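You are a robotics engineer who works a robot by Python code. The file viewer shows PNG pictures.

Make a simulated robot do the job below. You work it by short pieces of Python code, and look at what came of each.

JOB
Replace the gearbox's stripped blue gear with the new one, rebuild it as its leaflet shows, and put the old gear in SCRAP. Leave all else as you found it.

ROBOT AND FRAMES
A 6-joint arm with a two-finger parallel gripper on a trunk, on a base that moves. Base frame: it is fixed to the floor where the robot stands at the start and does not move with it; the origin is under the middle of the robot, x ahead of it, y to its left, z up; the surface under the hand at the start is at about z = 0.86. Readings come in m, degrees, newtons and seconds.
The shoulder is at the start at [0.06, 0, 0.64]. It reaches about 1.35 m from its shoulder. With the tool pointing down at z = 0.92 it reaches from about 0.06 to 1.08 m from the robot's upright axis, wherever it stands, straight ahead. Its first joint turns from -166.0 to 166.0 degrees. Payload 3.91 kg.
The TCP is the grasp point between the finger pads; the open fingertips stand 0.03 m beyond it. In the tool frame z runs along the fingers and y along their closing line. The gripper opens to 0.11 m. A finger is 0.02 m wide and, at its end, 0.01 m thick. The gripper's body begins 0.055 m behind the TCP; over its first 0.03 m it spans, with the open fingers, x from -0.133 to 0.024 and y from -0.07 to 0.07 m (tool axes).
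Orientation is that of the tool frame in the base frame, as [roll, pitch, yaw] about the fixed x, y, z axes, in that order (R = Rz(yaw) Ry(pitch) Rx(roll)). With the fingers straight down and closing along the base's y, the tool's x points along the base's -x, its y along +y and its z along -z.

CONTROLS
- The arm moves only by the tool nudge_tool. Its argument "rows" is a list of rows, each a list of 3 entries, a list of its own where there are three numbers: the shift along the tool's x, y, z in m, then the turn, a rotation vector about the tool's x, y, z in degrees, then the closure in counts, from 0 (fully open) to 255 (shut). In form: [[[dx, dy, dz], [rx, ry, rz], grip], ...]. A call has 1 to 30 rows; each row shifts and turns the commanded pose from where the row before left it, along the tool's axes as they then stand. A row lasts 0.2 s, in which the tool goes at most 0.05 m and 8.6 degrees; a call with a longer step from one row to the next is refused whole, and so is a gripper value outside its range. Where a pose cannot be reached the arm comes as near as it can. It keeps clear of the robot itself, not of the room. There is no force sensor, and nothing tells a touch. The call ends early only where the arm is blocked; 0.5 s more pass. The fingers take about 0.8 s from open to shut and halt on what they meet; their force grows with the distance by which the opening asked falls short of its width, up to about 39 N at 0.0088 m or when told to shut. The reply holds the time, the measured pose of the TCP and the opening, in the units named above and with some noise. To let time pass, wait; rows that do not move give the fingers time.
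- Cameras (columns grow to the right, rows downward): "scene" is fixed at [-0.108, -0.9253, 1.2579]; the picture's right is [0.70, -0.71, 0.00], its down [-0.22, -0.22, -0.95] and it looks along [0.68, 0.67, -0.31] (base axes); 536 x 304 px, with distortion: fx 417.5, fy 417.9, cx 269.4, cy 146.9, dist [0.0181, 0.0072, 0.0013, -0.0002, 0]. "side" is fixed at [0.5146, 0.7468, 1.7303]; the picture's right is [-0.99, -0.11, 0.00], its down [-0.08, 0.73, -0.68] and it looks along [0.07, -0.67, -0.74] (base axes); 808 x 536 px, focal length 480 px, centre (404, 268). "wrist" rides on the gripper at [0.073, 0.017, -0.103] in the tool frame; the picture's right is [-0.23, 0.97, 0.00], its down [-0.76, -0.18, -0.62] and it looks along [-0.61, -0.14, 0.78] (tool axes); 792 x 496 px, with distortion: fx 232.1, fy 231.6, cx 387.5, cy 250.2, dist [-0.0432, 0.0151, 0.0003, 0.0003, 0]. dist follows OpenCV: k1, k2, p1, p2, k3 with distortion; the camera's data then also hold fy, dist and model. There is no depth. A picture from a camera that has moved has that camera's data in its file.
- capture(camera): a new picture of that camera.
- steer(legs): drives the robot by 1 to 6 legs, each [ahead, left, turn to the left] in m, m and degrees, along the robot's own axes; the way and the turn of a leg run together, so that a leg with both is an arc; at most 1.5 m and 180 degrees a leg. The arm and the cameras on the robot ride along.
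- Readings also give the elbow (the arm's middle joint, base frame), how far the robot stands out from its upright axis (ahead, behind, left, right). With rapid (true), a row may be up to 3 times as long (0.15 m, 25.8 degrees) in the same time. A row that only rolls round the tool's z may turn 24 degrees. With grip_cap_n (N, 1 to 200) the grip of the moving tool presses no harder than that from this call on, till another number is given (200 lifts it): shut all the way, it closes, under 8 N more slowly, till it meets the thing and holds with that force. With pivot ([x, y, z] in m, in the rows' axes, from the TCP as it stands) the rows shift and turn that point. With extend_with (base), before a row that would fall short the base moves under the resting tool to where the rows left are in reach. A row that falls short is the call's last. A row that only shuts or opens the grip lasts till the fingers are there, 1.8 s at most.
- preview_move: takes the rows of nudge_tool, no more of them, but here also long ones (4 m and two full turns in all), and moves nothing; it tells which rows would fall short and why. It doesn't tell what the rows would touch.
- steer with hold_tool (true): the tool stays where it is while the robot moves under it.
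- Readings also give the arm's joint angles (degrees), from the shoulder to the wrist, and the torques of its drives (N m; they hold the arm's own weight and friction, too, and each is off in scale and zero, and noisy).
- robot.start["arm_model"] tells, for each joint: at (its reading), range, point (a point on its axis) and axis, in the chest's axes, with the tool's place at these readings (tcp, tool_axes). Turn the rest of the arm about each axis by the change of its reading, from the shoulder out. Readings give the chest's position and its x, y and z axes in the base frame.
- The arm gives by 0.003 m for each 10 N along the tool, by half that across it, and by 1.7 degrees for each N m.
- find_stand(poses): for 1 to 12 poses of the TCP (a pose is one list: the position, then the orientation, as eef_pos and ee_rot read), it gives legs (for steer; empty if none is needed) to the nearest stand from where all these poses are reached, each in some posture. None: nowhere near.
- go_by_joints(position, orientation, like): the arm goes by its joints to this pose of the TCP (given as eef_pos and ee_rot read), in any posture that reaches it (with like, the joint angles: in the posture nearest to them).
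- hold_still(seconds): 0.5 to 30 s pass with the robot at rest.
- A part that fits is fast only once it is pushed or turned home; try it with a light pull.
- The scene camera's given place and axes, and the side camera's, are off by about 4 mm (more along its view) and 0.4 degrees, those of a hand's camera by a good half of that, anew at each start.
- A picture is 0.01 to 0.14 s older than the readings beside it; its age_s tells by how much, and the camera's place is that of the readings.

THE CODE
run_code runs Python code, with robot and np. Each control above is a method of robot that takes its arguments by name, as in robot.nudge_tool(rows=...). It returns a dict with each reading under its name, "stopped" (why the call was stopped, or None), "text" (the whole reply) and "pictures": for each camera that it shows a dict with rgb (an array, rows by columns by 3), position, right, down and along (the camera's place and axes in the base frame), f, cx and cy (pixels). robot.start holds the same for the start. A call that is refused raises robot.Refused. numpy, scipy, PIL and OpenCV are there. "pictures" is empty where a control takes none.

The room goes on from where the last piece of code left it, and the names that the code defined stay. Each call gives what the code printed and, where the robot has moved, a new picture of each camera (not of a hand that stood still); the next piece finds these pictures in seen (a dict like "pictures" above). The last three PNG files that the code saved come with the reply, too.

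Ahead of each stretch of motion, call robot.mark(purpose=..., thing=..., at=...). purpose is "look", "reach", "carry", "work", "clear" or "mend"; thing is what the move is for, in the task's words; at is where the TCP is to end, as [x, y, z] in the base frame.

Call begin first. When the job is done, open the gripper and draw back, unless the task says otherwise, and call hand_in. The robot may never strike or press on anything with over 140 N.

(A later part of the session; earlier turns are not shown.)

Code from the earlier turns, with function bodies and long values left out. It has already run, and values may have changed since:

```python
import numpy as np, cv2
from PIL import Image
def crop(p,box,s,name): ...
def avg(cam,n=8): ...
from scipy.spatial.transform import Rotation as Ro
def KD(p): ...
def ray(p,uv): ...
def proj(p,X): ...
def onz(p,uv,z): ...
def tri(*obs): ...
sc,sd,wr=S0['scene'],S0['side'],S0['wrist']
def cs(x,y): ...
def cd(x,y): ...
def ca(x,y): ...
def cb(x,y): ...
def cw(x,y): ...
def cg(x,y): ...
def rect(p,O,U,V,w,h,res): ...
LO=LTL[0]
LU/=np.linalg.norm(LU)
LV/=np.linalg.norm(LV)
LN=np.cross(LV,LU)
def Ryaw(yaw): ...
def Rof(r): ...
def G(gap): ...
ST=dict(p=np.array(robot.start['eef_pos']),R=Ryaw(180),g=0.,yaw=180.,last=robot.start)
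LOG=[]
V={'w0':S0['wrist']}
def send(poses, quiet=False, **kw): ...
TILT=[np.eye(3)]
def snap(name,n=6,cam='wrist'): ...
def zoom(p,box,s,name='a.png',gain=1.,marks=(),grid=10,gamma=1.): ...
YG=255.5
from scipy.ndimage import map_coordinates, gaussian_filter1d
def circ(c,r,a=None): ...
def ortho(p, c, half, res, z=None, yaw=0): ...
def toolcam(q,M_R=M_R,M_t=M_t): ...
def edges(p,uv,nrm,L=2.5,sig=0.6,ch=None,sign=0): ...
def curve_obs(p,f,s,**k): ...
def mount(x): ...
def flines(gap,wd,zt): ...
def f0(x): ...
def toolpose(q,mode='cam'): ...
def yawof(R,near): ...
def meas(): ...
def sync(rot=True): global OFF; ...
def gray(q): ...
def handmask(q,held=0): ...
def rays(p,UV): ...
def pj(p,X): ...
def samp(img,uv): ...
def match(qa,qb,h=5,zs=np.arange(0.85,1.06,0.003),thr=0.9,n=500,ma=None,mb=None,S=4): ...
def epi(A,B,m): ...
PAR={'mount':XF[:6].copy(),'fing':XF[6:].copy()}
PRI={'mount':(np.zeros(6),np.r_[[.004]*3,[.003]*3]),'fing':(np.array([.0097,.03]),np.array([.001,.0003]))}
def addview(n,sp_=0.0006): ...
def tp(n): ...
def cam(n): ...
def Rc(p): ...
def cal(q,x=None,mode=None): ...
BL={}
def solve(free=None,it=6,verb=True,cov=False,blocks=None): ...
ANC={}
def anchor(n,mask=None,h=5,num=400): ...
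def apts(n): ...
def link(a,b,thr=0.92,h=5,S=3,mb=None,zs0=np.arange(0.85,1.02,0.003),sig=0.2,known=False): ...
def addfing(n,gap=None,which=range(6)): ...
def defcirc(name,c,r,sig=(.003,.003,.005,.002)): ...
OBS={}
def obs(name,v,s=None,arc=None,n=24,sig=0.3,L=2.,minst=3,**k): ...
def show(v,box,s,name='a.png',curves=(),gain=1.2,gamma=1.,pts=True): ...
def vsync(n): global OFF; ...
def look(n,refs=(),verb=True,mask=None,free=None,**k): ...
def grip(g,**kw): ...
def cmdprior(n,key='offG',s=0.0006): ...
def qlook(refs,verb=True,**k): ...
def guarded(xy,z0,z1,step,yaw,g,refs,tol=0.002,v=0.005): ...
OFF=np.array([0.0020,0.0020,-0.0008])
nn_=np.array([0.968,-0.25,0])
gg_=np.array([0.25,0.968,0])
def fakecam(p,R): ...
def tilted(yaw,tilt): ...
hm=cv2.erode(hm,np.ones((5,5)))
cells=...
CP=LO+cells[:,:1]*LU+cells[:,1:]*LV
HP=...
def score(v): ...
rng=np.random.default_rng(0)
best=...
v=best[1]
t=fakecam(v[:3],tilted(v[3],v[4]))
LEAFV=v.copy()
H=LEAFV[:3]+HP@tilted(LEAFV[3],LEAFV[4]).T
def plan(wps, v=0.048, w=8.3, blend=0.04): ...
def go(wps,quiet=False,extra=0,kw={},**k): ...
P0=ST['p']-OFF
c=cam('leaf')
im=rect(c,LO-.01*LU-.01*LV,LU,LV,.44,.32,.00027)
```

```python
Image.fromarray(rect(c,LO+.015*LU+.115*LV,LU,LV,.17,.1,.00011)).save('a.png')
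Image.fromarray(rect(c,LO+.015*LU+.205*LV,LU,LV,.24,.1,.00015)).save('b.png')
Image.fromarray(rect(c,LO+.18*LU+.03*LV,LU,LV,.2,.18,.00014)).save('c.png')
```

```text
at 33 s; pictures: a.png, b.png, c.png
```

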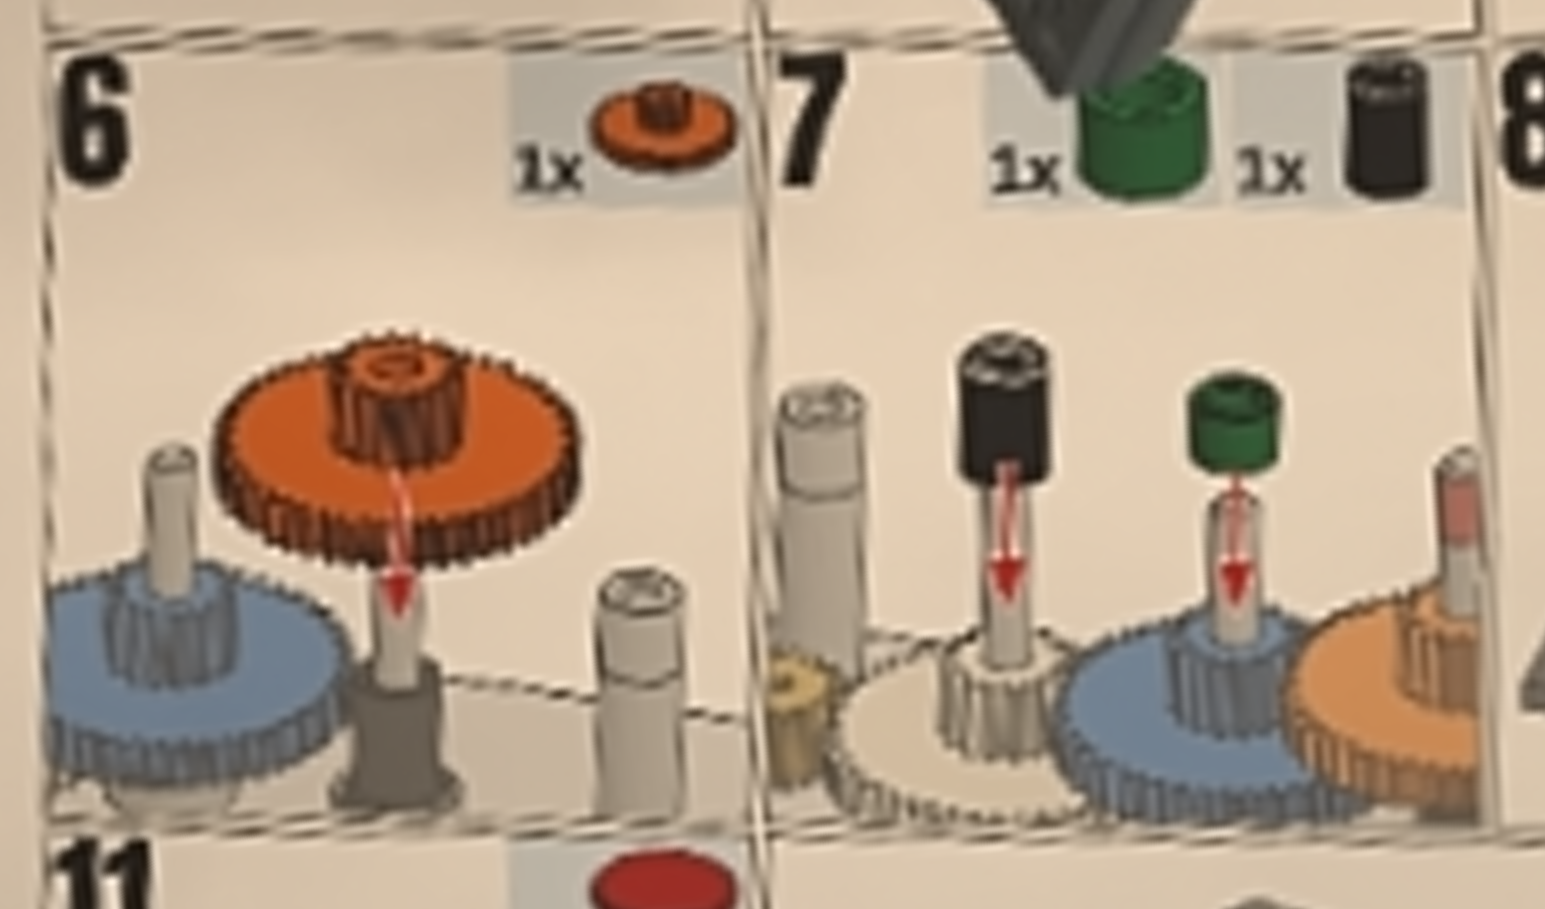

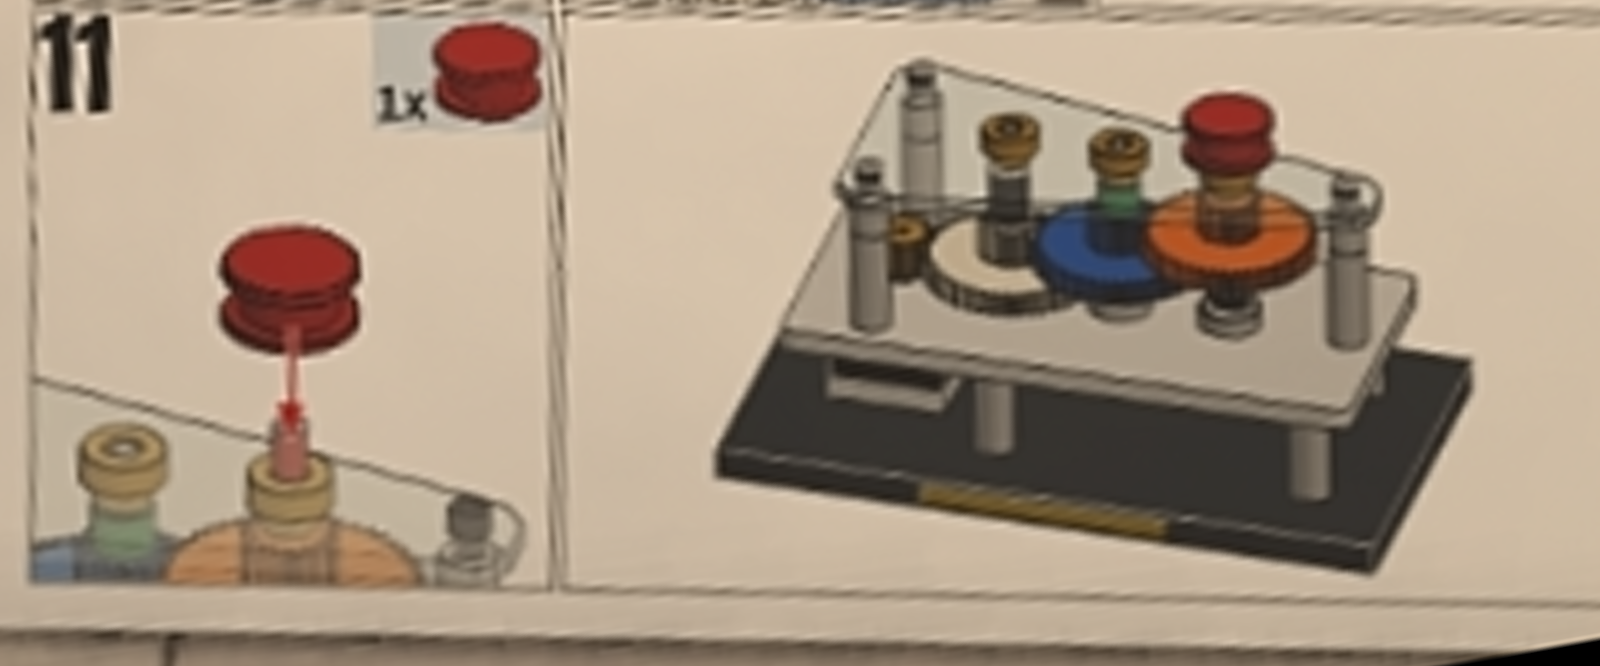

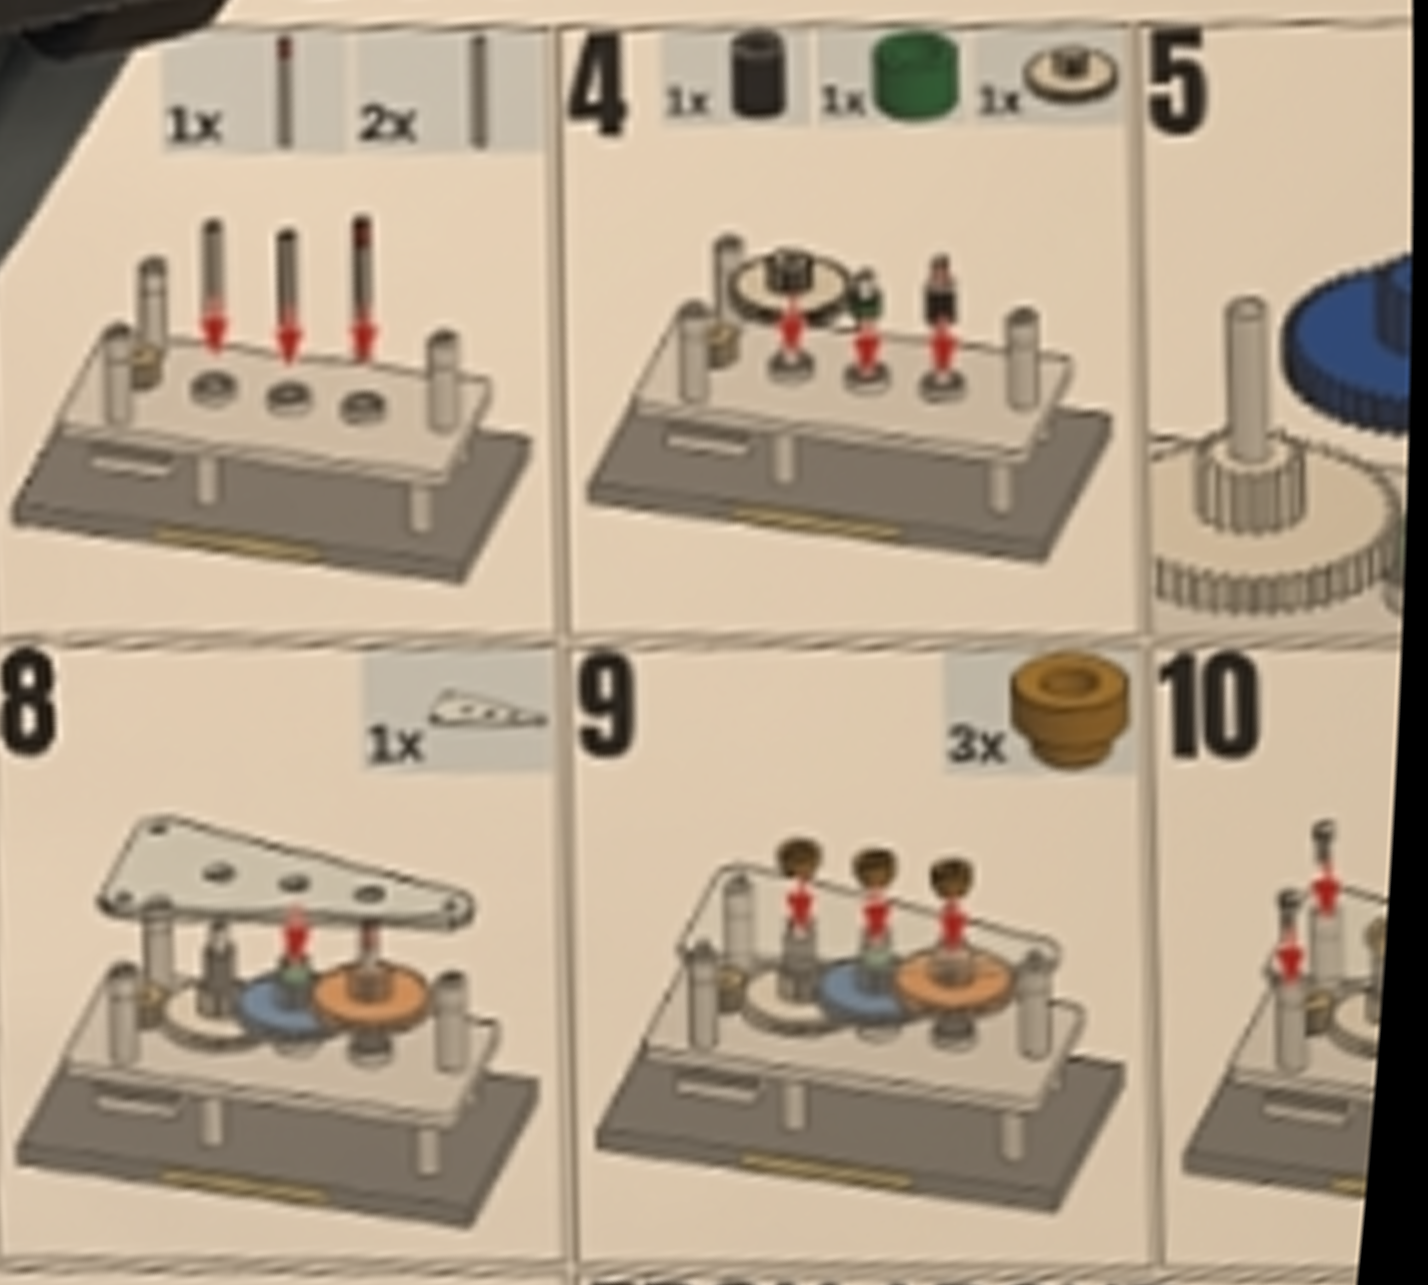

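```python
print('far blocks',onz(sd,cd(823,140),0.873),onz(sd,cd(938,169),0.878))
print('handle',tri((sc,cs(1150,112)),(sd,cd(730,187))),tri((sc,cs(1345,182)),(sd,cd(765,147))))
robot.mark(purpose='reach',thing='T-handle hex key',at=[0.636,-0.708,0.975])
go([([0.68,-0.27,1.07],205,0,None,8),([0.53,-0.52,1.03],YG,0,None,0)],blend=0.08)
snap('t1',8);addview('t1')
```

```text
far blocks [ 0.5815 -0.9054  0.873 ] [ 0.4763 -0.8545  0.878 ]
handle (array([ 0.6456, -0.6729,  0.952 ]), [0.0024, 0.0024]) (array([ 0.6243, -0.7441,  0.9525]), [0.0045, 0.0045])
n 12 t 35.9 pos [ 530.6 -519.7 1027.9] miss [ 0.6  0.3 -2.1] rot [-0.07  0.08 -0.04] gap 0.1095 j7 -123.5 tq [0.99, -33.16, -0.21, -28.03, 0.02, -0.07, 0.36]
at 36 s; pictures: scene, wrist, side
```

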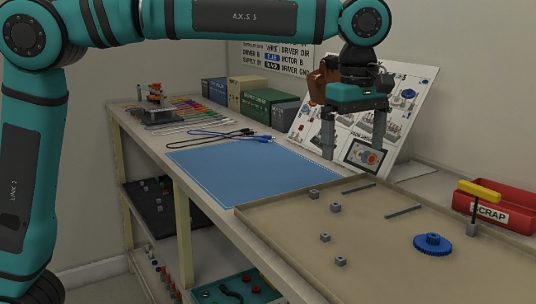

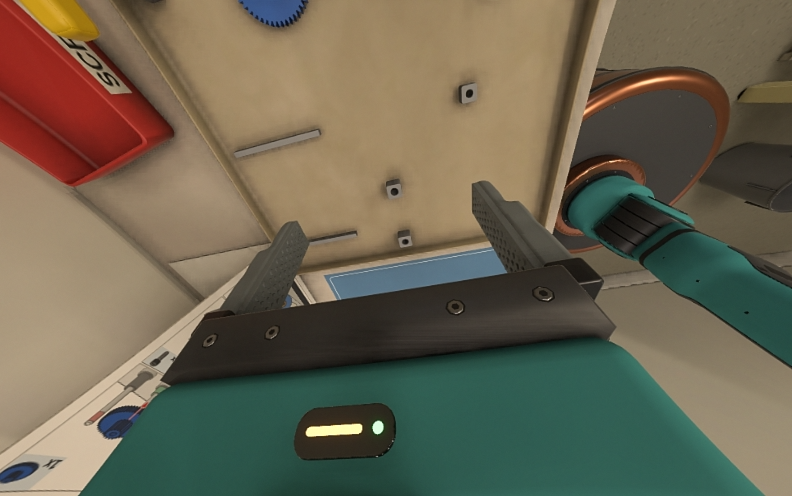

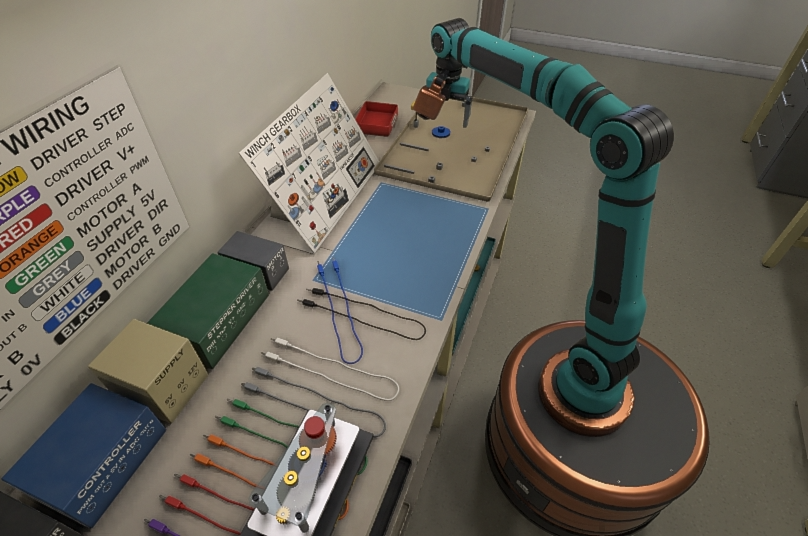

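```python
c=cam('t1')
ims=[]
for uv,z in(((405,241),.877),((394,191),.877),((469,93),.871)):
    X=onz(c,uv,z);print(X)
    ims.append(np.clip(ortho(c,X,0.02,0.00008,yaw=-14.5)*1.3,0,255).astype(np.uint8))
Image.fromarray(np.hstack(ims)).save('a.png')
Image.fromarray(np.hstack([zoom(V['t1'],(u-16,v-18,u+16,v+18),15,None,gain=1.3) for u,v in((405,239),(394,188),(469,93))])).save('b.png')
Image.fromarray(np.hstack([zoom(sc,(u-14,v-12,u+14,v+14),14,None,gain=1.5) for u,v in((314,193),(335,207),(325,236),(340,261))])).save('c.png')
```

```text
[ 0.5571 -0.412   0.877 ]
[ 0.5382 -0.4819  0.877 ]
[ 0.4339 -0.534   0.871 ]
at 36 s; pictures: a.png, b.png, c.png
```

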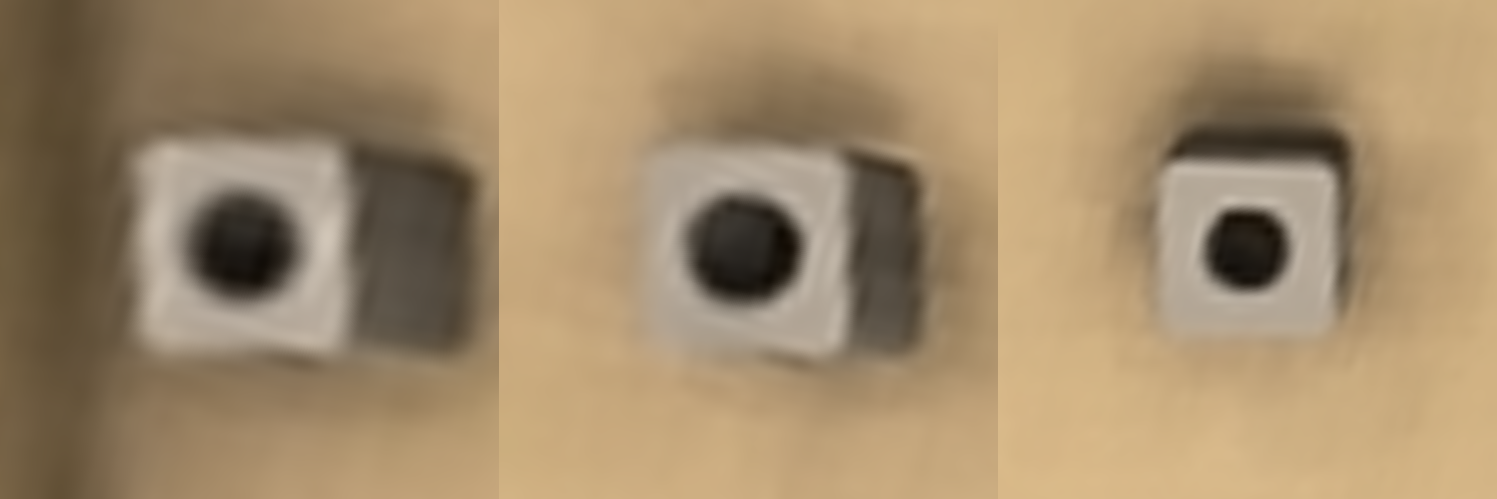

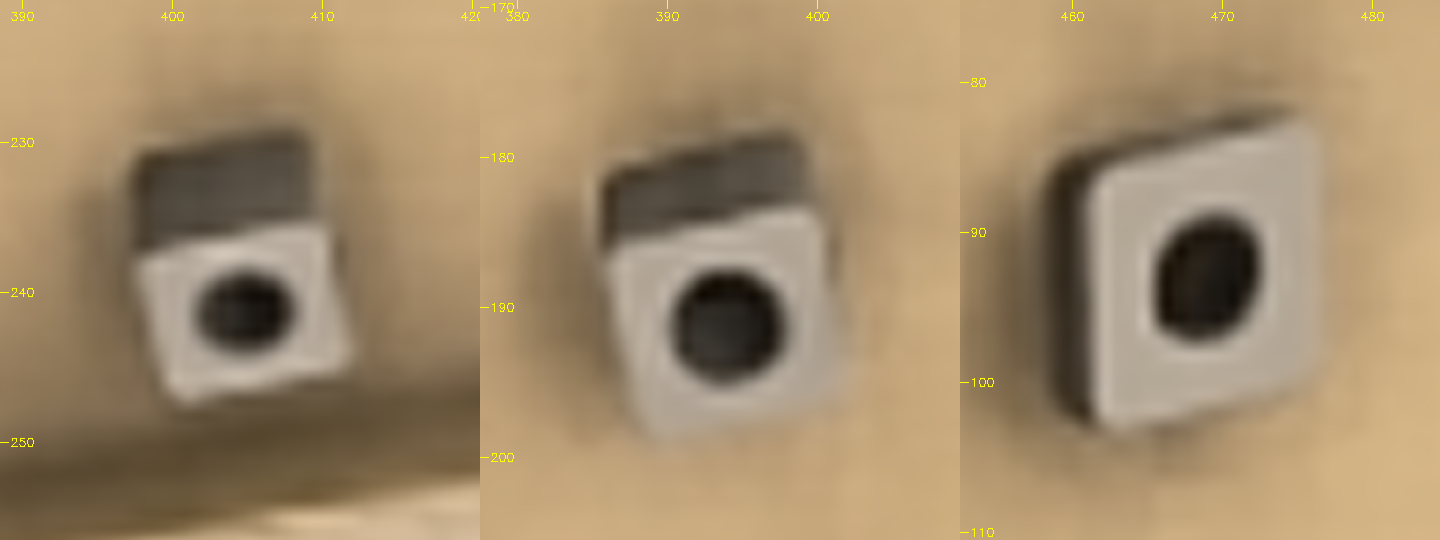

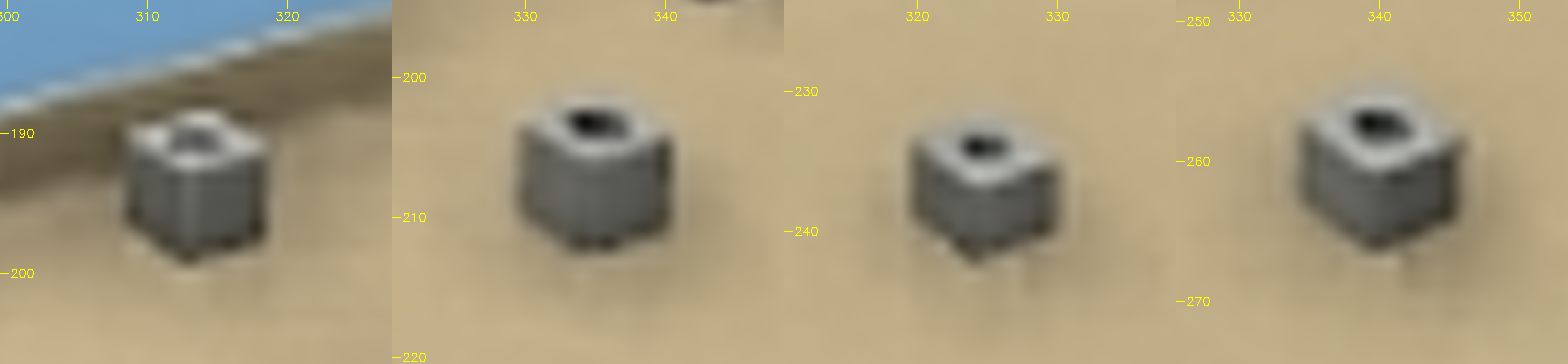

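```python
go([([0.565,-0.675,1.025],YG,G(0.08))])
snap('t2',8);addview('t2')
zoom(V['t2'],(130,60,450,290),4,'a.png',gain=1.2)
```

```text
n 5 t 37.4 pos [ 563.1 -675.  1024.6] miss [-1.9  0.  -0.4] rot [-0.   -0.1   0.03] gap 0.0794 j7 -129.0 tq [1.59, -45.59, 0.07, -27.51, 0.05, -0.05, 0.34]
at 37 s; pictures: scene, wrist, side, a.png
```

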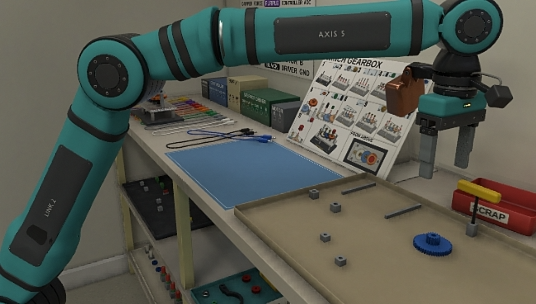

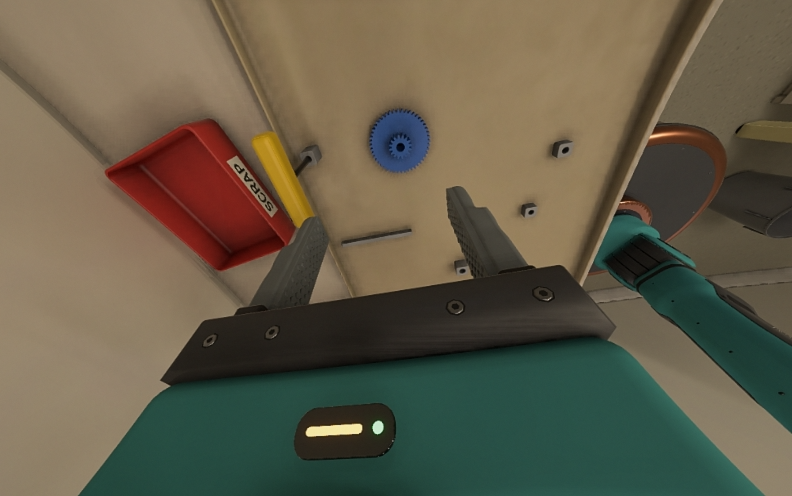

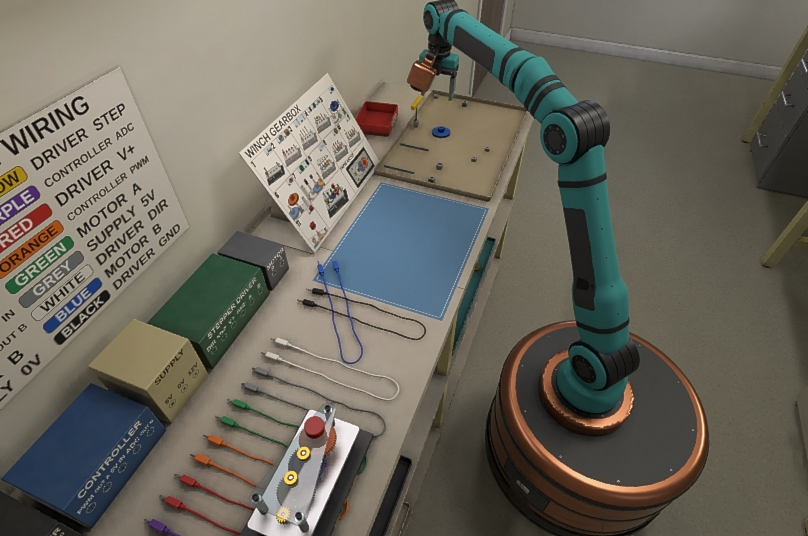

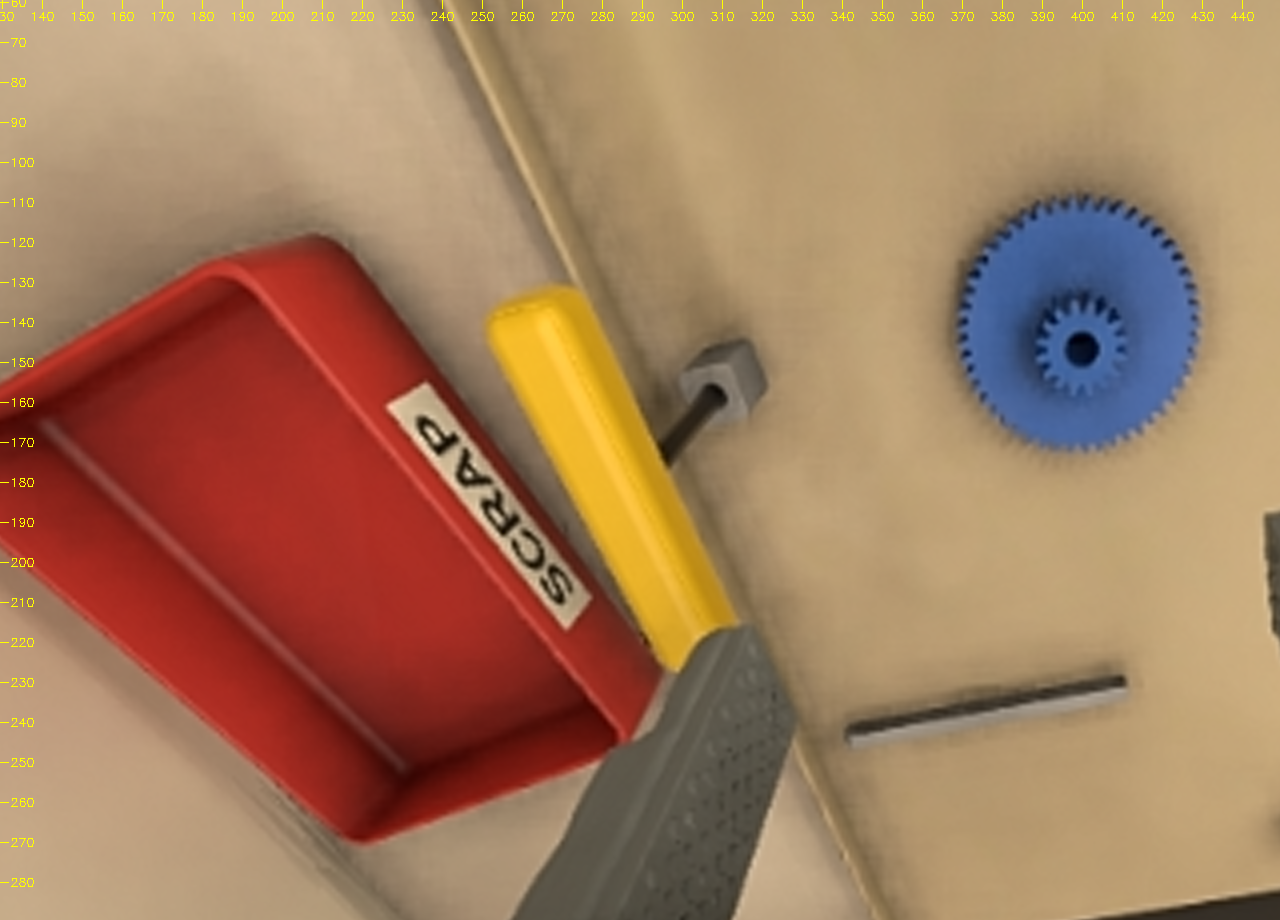

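```python
c=cam('t2');print(onz(c,(307.5,159),0.8836),onz(c,(400,146.5),0.882))
Kx=onz(c,(307.5,159),0.8836)
go([([Kx[0],Kx[1],1.005],YG,G(0.06))],v=0.03)
snap('t3',8);addview('t3')
zoom(V['t3'],(310,110,460,290),6,'a.png',gain=1.2)
```

```text
[ 0.6311 -0.7128  0.8836] [ 0.5434 -0.6794  0.882 ]
n 4 t 38.8 pos [ 629.2 -712.8 1003.7] miss [-1.9 -0.1 -1.3] rot [0.19 0.06 0.01] gap 0.0602 j7 -127.1 tq [2.26, -52.64, 0.01, -27.48, 0.13, -0.18, 0.24]
at 39 s; pictures: scene, wrist, side, a.png
```

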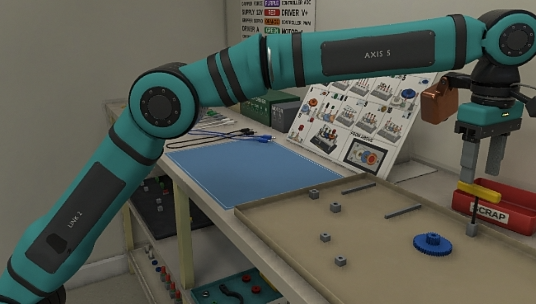

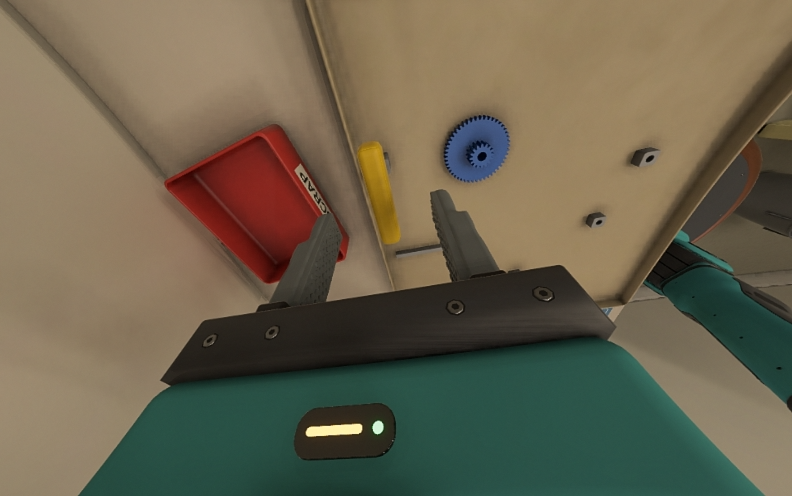

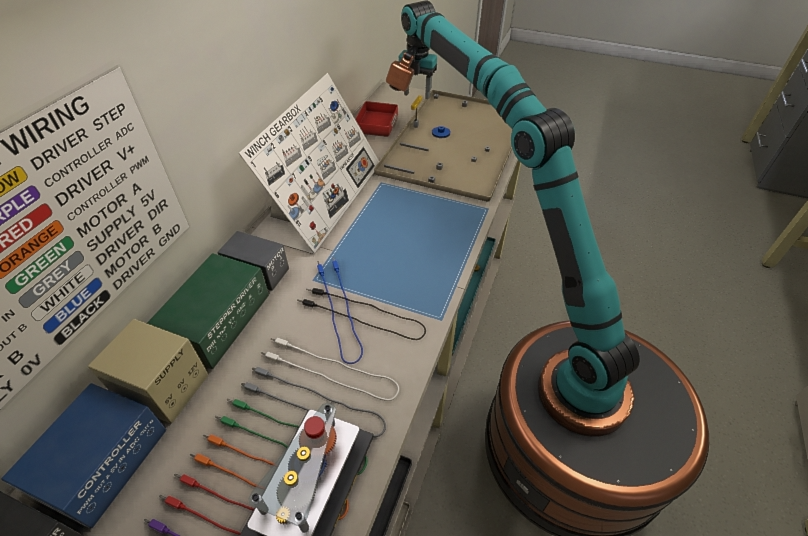

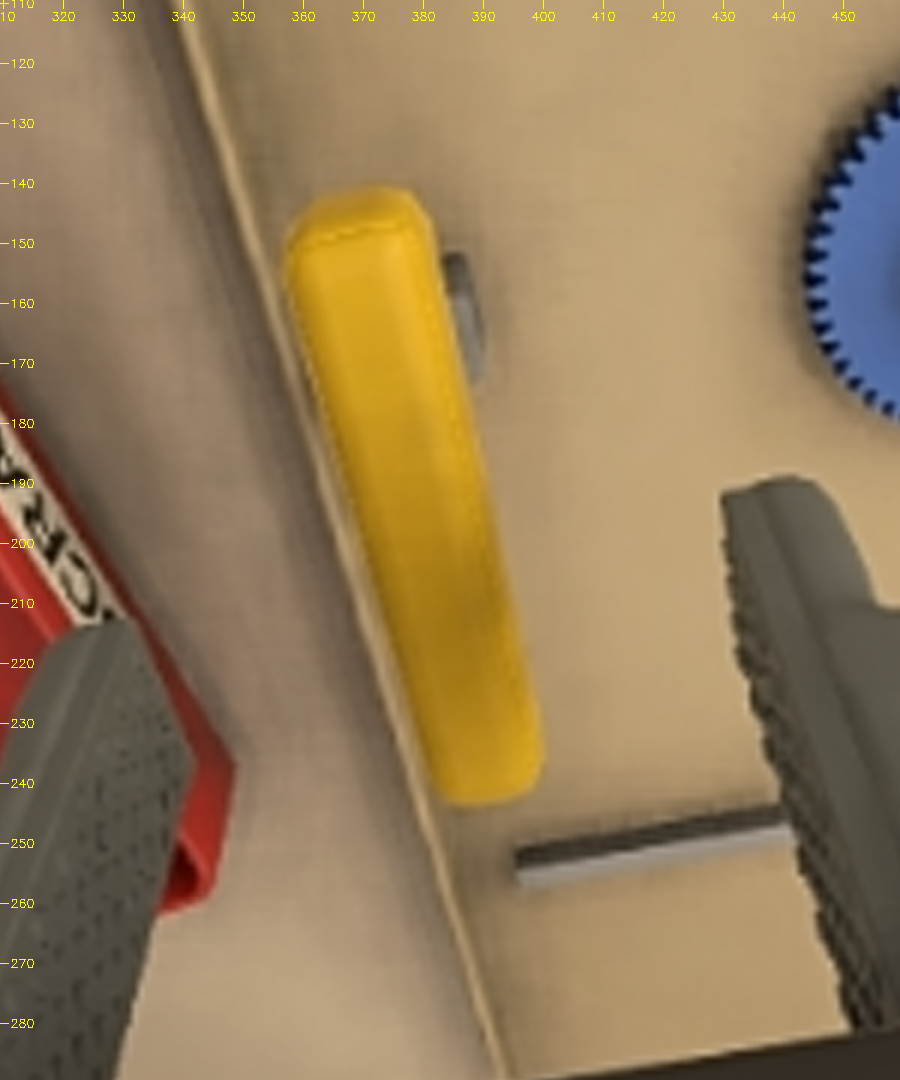

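```python
def nomask(n,polys=(),base=None):
    m=handmask(V[n]) if base is None else base;c=cam(n)
    for X in polys:
        X=np.array(X);Y=(X-c['position'])@c['M']
        X=X[Y[:,2]>0.35*np.linalg.norm(Y,axis=1)]
        if len(X)>2: cv2.fillConvexPoly(m,cv2.convexHull(np.clip(pj(c,X),-3000,3000).astype(np.int32)),0)
    return m
def cyl(c,r,z0,z1): return np.vstack([circ([c[0],c[1],z],r)[::4] for z in(z0,z1)])
def benchmask(n,m,z=0.86):
    yy,xx=np.mgrid[0:496:4,0:792:4];d=rays(cam(n),np.c_[xx.ravel(),yy.ravel()]);o=cam(n)['position']
    X=o+d*((z-o[2])/np.minimum(d[:,2],-1e-3))[:,None];ok=((X@nn_>0.445)&(d[:,2]<-.3)).reshape(xx.shape).astype(np.uint8)*255
    return np.minimum(m,cv2.resize(ok,(792,496),interpolation=cv2.INTER_NEAREST))
KEYBOX=[Kx+gg_*a+nn_*b+[0,0,z-Kx[2]] for a in(-.045,.045) for b in(-.01,.01) for z in(.94,.96)]
for n in('t1','t2','t3'): anchor(n,mask=benchmask(n,nomask(n,[KEYBOX])),num=250)
zs=np.arange(0.855,0.91,0.002)
for a,b in(('t2','t3'),('t3','t2'),('t2','t1'),('t1','t2'),('t3','t1'),('t1','t3')): print(a,b,len(ANC[a]['U']),link(a,b,zs0=zs,thr=.9))
PAR['offT']=np.array([-.003,-.002,0.]);PRI['offT']=(PAR['offT'].copy(),np.full(3,.005))
for n in('t1','t2','t3'): cmdprior(n,'offT',0.001)
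addfing('t1');addfing('t2',which=[0,1,2,3,4,5]);addfing('t3',which=[0,1,2,4])
solve()
for k in('mount','v:t1','v:t2','v:t3','offT'):print(k,np.round(PAR[k]*1e3,2))
def contour(v,maskfn,keep,step=3,L=1.5):
    q=V[v];m=maskfn(q['f32']).astype(np.uint8);m=cv2.morphologyEx(m,cv2.MORPH_OPEN,np.ones((3,3)))
    cs=max(cv2.findContours(m,cv2.RETR_EXTERNAL,cv2.CHAIN_APPROX_NONE)[0],key=cv2.contourArea)[:,0].astype(float)
    sm=gaussian_filter1d(cs,2,axis=0,mode='wrap');tg=np.roll(sm,-1,0)-np.roll(sm,1,0);tg/=np.linalg.norm(tg,axis=1)[:,None];nr=np.c_[tg[:,1],-tg[:,0]]
    e,st=edges(q,sm[::step],nr[::step],L=L);ok=(st>3)&keep(e);return e[ok]
def yellow(f): return (f[...,2]<0.33*f[...,0])&(f[...,1]>0.55*f[...,0])&(f[...,0]>70)
def rbox_res(c,e,cen,R,half,r):
    d=rays(c,e)@R;o=(c['position']-cen)@R;h=np.array(half)-r;best=np.full(len(e),1e9)
    for ax in range(3):
        u=np.eye(3)[ax];oth=[i for i in range(3) if i!=ax]
        for s1 in(-1,1):
            for s2 in(-1,1):
                a=np.zeros(3);a[oth[0]]=s1*h[oth[0]];a[oth[1]]=s2*h[oth[1]]
                w=a-o;b=d@u;t=np.clip((b*(d@w)-w@u)/(1-b*b+1e-12),-h[ax],h[ax])
                Pn=w+t[:,None]*u;best=np.minimum(best,np.linalg.norm(np.cross(Pn,d),axis=1))
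    return (best-r)/np.linalg.norm(o)*232
PAR['key']=np.array([Kx[0],Kx[1],0.951,0,0,np.radians(75.5)]);PRI['key']=(PAR['key'].copy(),np.r_[[.005]*3,.02,.02,.1])
PAR['keyd']=np.array([.04,.007,.007,.003]);PRI['keyd']=(PAR['keyd'].copy(),np.array([.003,.002,.002,.001]))
def keyR(k='key'): x=PAR[k];return Ro.from_euler('xyz',x[3:]).as_matrix()
for v in('t2','t3'):
    hm_=cv2.erode(handmask(V[v]),np.ones((3,3)))
    e=contour(v,yellow,lambda e:hm_[e[:,1].astype(int),e[:,0].astype(int)]>0);OBS['key',v]=e
    BL['key',v]=(['mount','v:'+v,'key','keyd'],(lambda v,e:lambda:rbox_res(cam(v),e,PAR['key'][:3],keyR(),PAR['keyd'][:3],PAR['keyd'][3])/0.3)(v,e),None)
solve(free=['key','keyd'],it=10);C=solve(cov=True)
print(PAR['key'][:3]*1e3,np.degrees(PAR['key'][3:]),PAR['keyd']*1e3,C['key']*1e3,C['keyd']*1e3,[np.std(BL['key',v][1]()) for v in('t2','t3')])
axl=PAR['key'][:3]-np.linspace(0,.09,19)[:,None]*keyR()[:,2]
show('t2',(245,125,330,235),9,'a.png',[axl]);show('t3',(345,130,415,250),8,'b.png',[axl])
print(tp('t3'))
```

```text
t2 t3 69 21
t3 t2 57 25
t2 t1 69 2
t1 t2 72 2
t3 t1 57 1
t1 t3 72 5
rms 0.661 N 785 m 9038
mount [-1.04  2.92  0.92 -2.07  2.23  4.81]
v:t1 [ 0.49  0.18 -0.26 -0.4   0.13  0.42]
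v:t2 [-0.02 -1.26 -0.45  0.59 -0.55 -0.34]
v:t3 [-0.69  0.98  0.6  -0.19  0.42 -0.07]
offT [-3.2  -1.9  -0.46]
rms 0.565 N 10 m 127
rms 0.658 N 795 m 9165
[ 630.7817 -710.7935  949.047 ] [ 0.3389  0.7186 74.2157] [39.6257  7.235   7.5786  1.9892] [ 0.6159  0.5507  1.2059 19.336   7.1009  2.6299] [0.3782 0.1307 0.1759 0.1121] [np.float64(0.8874445778038942), np.float64(1.475339633637571)]
(array([ 0.629 , -0.7124,  1.0037]), array([[-0.2497, -0.9683, -0.0022],
       [-0.9683,  0.2497,  0.0024],
       [-0.0018,  0.0027, -1.    ]]))
at 39 s; pictures: a.png, b.png
```

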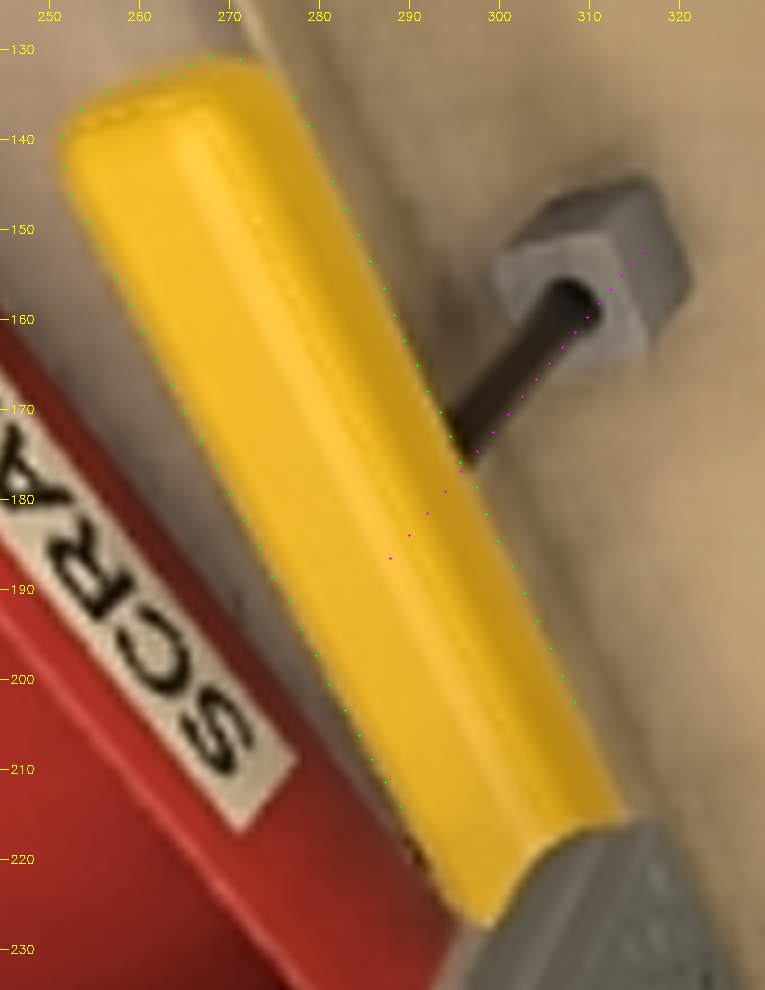

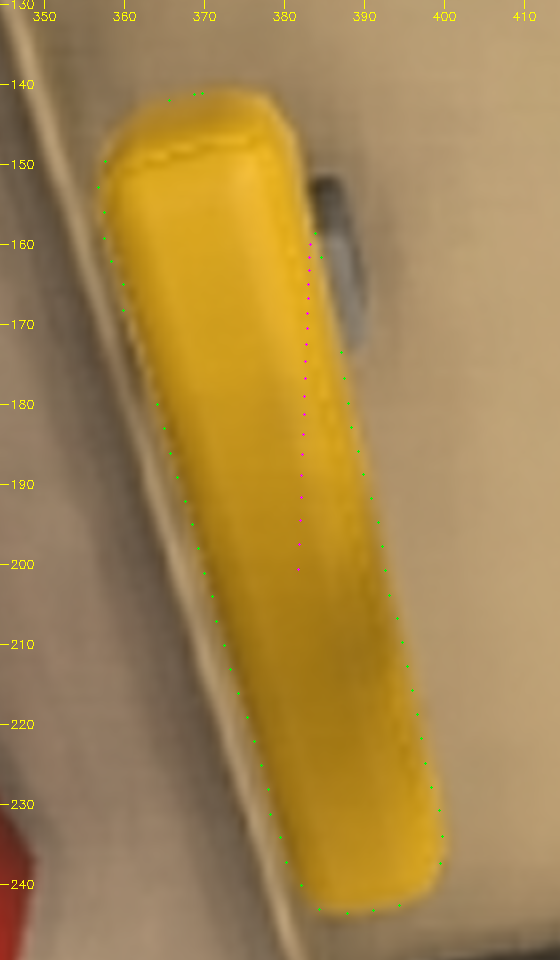

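```python
def darkline(q,x0,ys,slope,w=5):
    g=q['f32'].mean(2);out=[]
    for y in ys:
        xc=x0+slope*(y-ys[0]);xs=np.arange(int(round(xc))-w,int(round(xc))+w+1);p=g[y,xs]
        i=p.argmin();l=p[:2].mean();r=p[-2:].mean();m=p[i]
        def cross(d,bg):
            j=i;t=(bg+m)/2
            while 0<j<len(p)-1 and p[j+d]<t:j+=d
            if not 0<=j+d<len(p): return np.nan
            return xs[j]+d*(t-p[j])/(p[j+d]-p[j])
        a,b=cross(-1,l),cross(1,r);out.append([(a+b)/2,y,b-a])
    return np.array(out)
o=darkline(sc,476.5,np.arange(198,223),-0.15);print(o.T)
k=np.polyfit(o[:,1],o[:,0],1);print(k)
X=onz(sc,(np.polyval(k,223),223),0.8836);uv=proj(sc,[X,X+[0,0,.05]]);print('vertical slope',(uv[1,0]-uv[0,0])/(uv[1,1]-uv[0,1]))
zoom(sc,(450,172,510,242),14,'a.png',gain=1.5,marks=[o[:,:2]])
# shaft edges in t2
def shaftres(v,e,sg,rad):
    c=cam(v);d=rays(c,e);a=keyR()[:,2];n=np.cross(d,a);n/=np.linalg.norm(n,axis=1)[:,None];w=PAR['key'][:3]-c['position']
    return (n@w-sg*rad)/0.25*232
c=cam('t2');A=np.array([306.0,160.5]);B=np.array([297.5,170.5]);tg=(B-A)/np.linalg.norm(B-A);nr=np.array([tg[1],-tg[0]])
ctr=A+np.linspace(0,1,8)[:,None]*(B-A)
eL,_=edges(V['t2'],ctr+2.5*nr,np.tile(nr,(8,1)),L=1.5);eR,_=edges(V['t2'],ctr-2.5*nr,np.tile(nr,(8,1)),L=1.5);mid=(eL+eR)/2;print(np.linalg.norm(eL-eR,axis=1))
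BL['keysh']=(['mount','v:t2','key'],lambda:shaftres('t2',mid,0,0)/0.3,None)
C=solve(cov=True)
print(PAR['key'][:3]*1e3,np.degrees(PAR['key'][3:]),PAR['keyd']*1e3,C['key']*1e3)
```

```text
[[476.6052 476.3293 476.195  476.0427 475.7142 475.7345 475.2834 475.2905 475.2404 474.9963 474.5749 474.934  474.9071 474.1374 474.3306 474.6734 475.1145
  473.5561 473.0469 473.0008 472.6837 473.1016 472.8096 472.7066 472.5553]
 [198.     199.     200.     201.     202.     203.     204.     205.     206.     207.     208.     209.     210.     211.     212.     213.     214.
  215.     216.     217.     218.     219.     220.     221.     222.    ]
 [  3.4736   2.8392   3.0923   3.1836   3.5361   3.0796   2.8863   3.7793   4.0797   3.0559   3.0721   4.4366   4.253    2.6762   2.903    3.8053   4.5264
    1.8323   2.9696   2.6326   2.426    3.1392   3.3699   3.3811   3.628 ]]
[ -0.1669 509.5965]
vertical slope -0.16718136787249374
[6.  5.8 4.9 5.  5.  5.2 5.3 5.2]
rms 0.659 N 795 m 9173
[ 630.4069 -711.8846  949.2616] [-1.3867  1.01   74.1431] [38.4794  7.3575  6.8271  1.095 ] [ 0.6218  0.7008  1.2018 14.3012  6.7598  2.5518]
at 39 s; pictures: a.png
```

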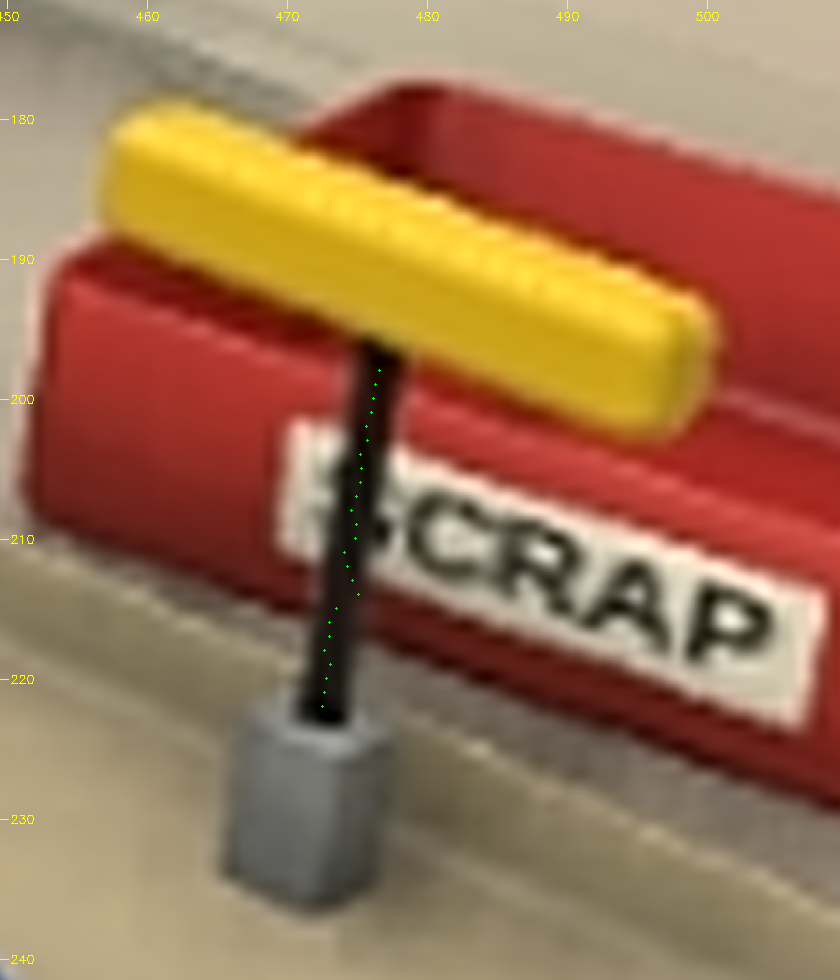

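```python
PRI['key']=(np.array([Kx[0],Kx[1],0.951,0,0,np.radians(75.5)]),np.r_[[.005]*3,.002,.002,.1])
solve();print(PAR['key'][:3]*1e3,np.degrees(PAR['key'][3:]),PAR['keyd']*1e3)
KEY=PAR['key'][:3].copy();YK=180+np.degrees(PAR['key'][5])
vsync('t3');OFF[2]-=0.0003;print(OFF)
go([([KEY[0],KEY[1],0.97],YK,G(0.036),0.02),([KEY[0],KEY[1],KEY[2]-0.013],YK,G(0.034),0.012)])
TR=['t2','t3']
look('t4',TR,thr=.88)
show('t4',(300,120,480,330),5,'a.png')
```

```text
rms 0.658 N 795 m 9173
[ 630.1168 -713.0267  949.1887] [-0.0371  0.0743 74.4705] [37.3013  7.1951  6.4425  0.3061]
[0.0041 0.0016 0.0004]
n 6 t 40.6 pos [ 632.2 -712.1  936.4] miss [2.1 0.9 0.2] rot [0.01 0.   0.06] gap 0.0346 j7 -126.0 tq [2.03, -51.17, 0.12, -28.1, 0.09, 0.02, 0.23]
t4 [19, 25] vis [ 631.4 -712.6  936.1] miss [ 1.3  0.4 -0.1] corr [-1.7 -2.3  1.  -0.7 -0.5 -0.3] rot [-0.09 -0.13  0.12] raw [-2.8 -1.2 -0.5]
at 41 s; pictures: scene, wrist, side, a.png
```

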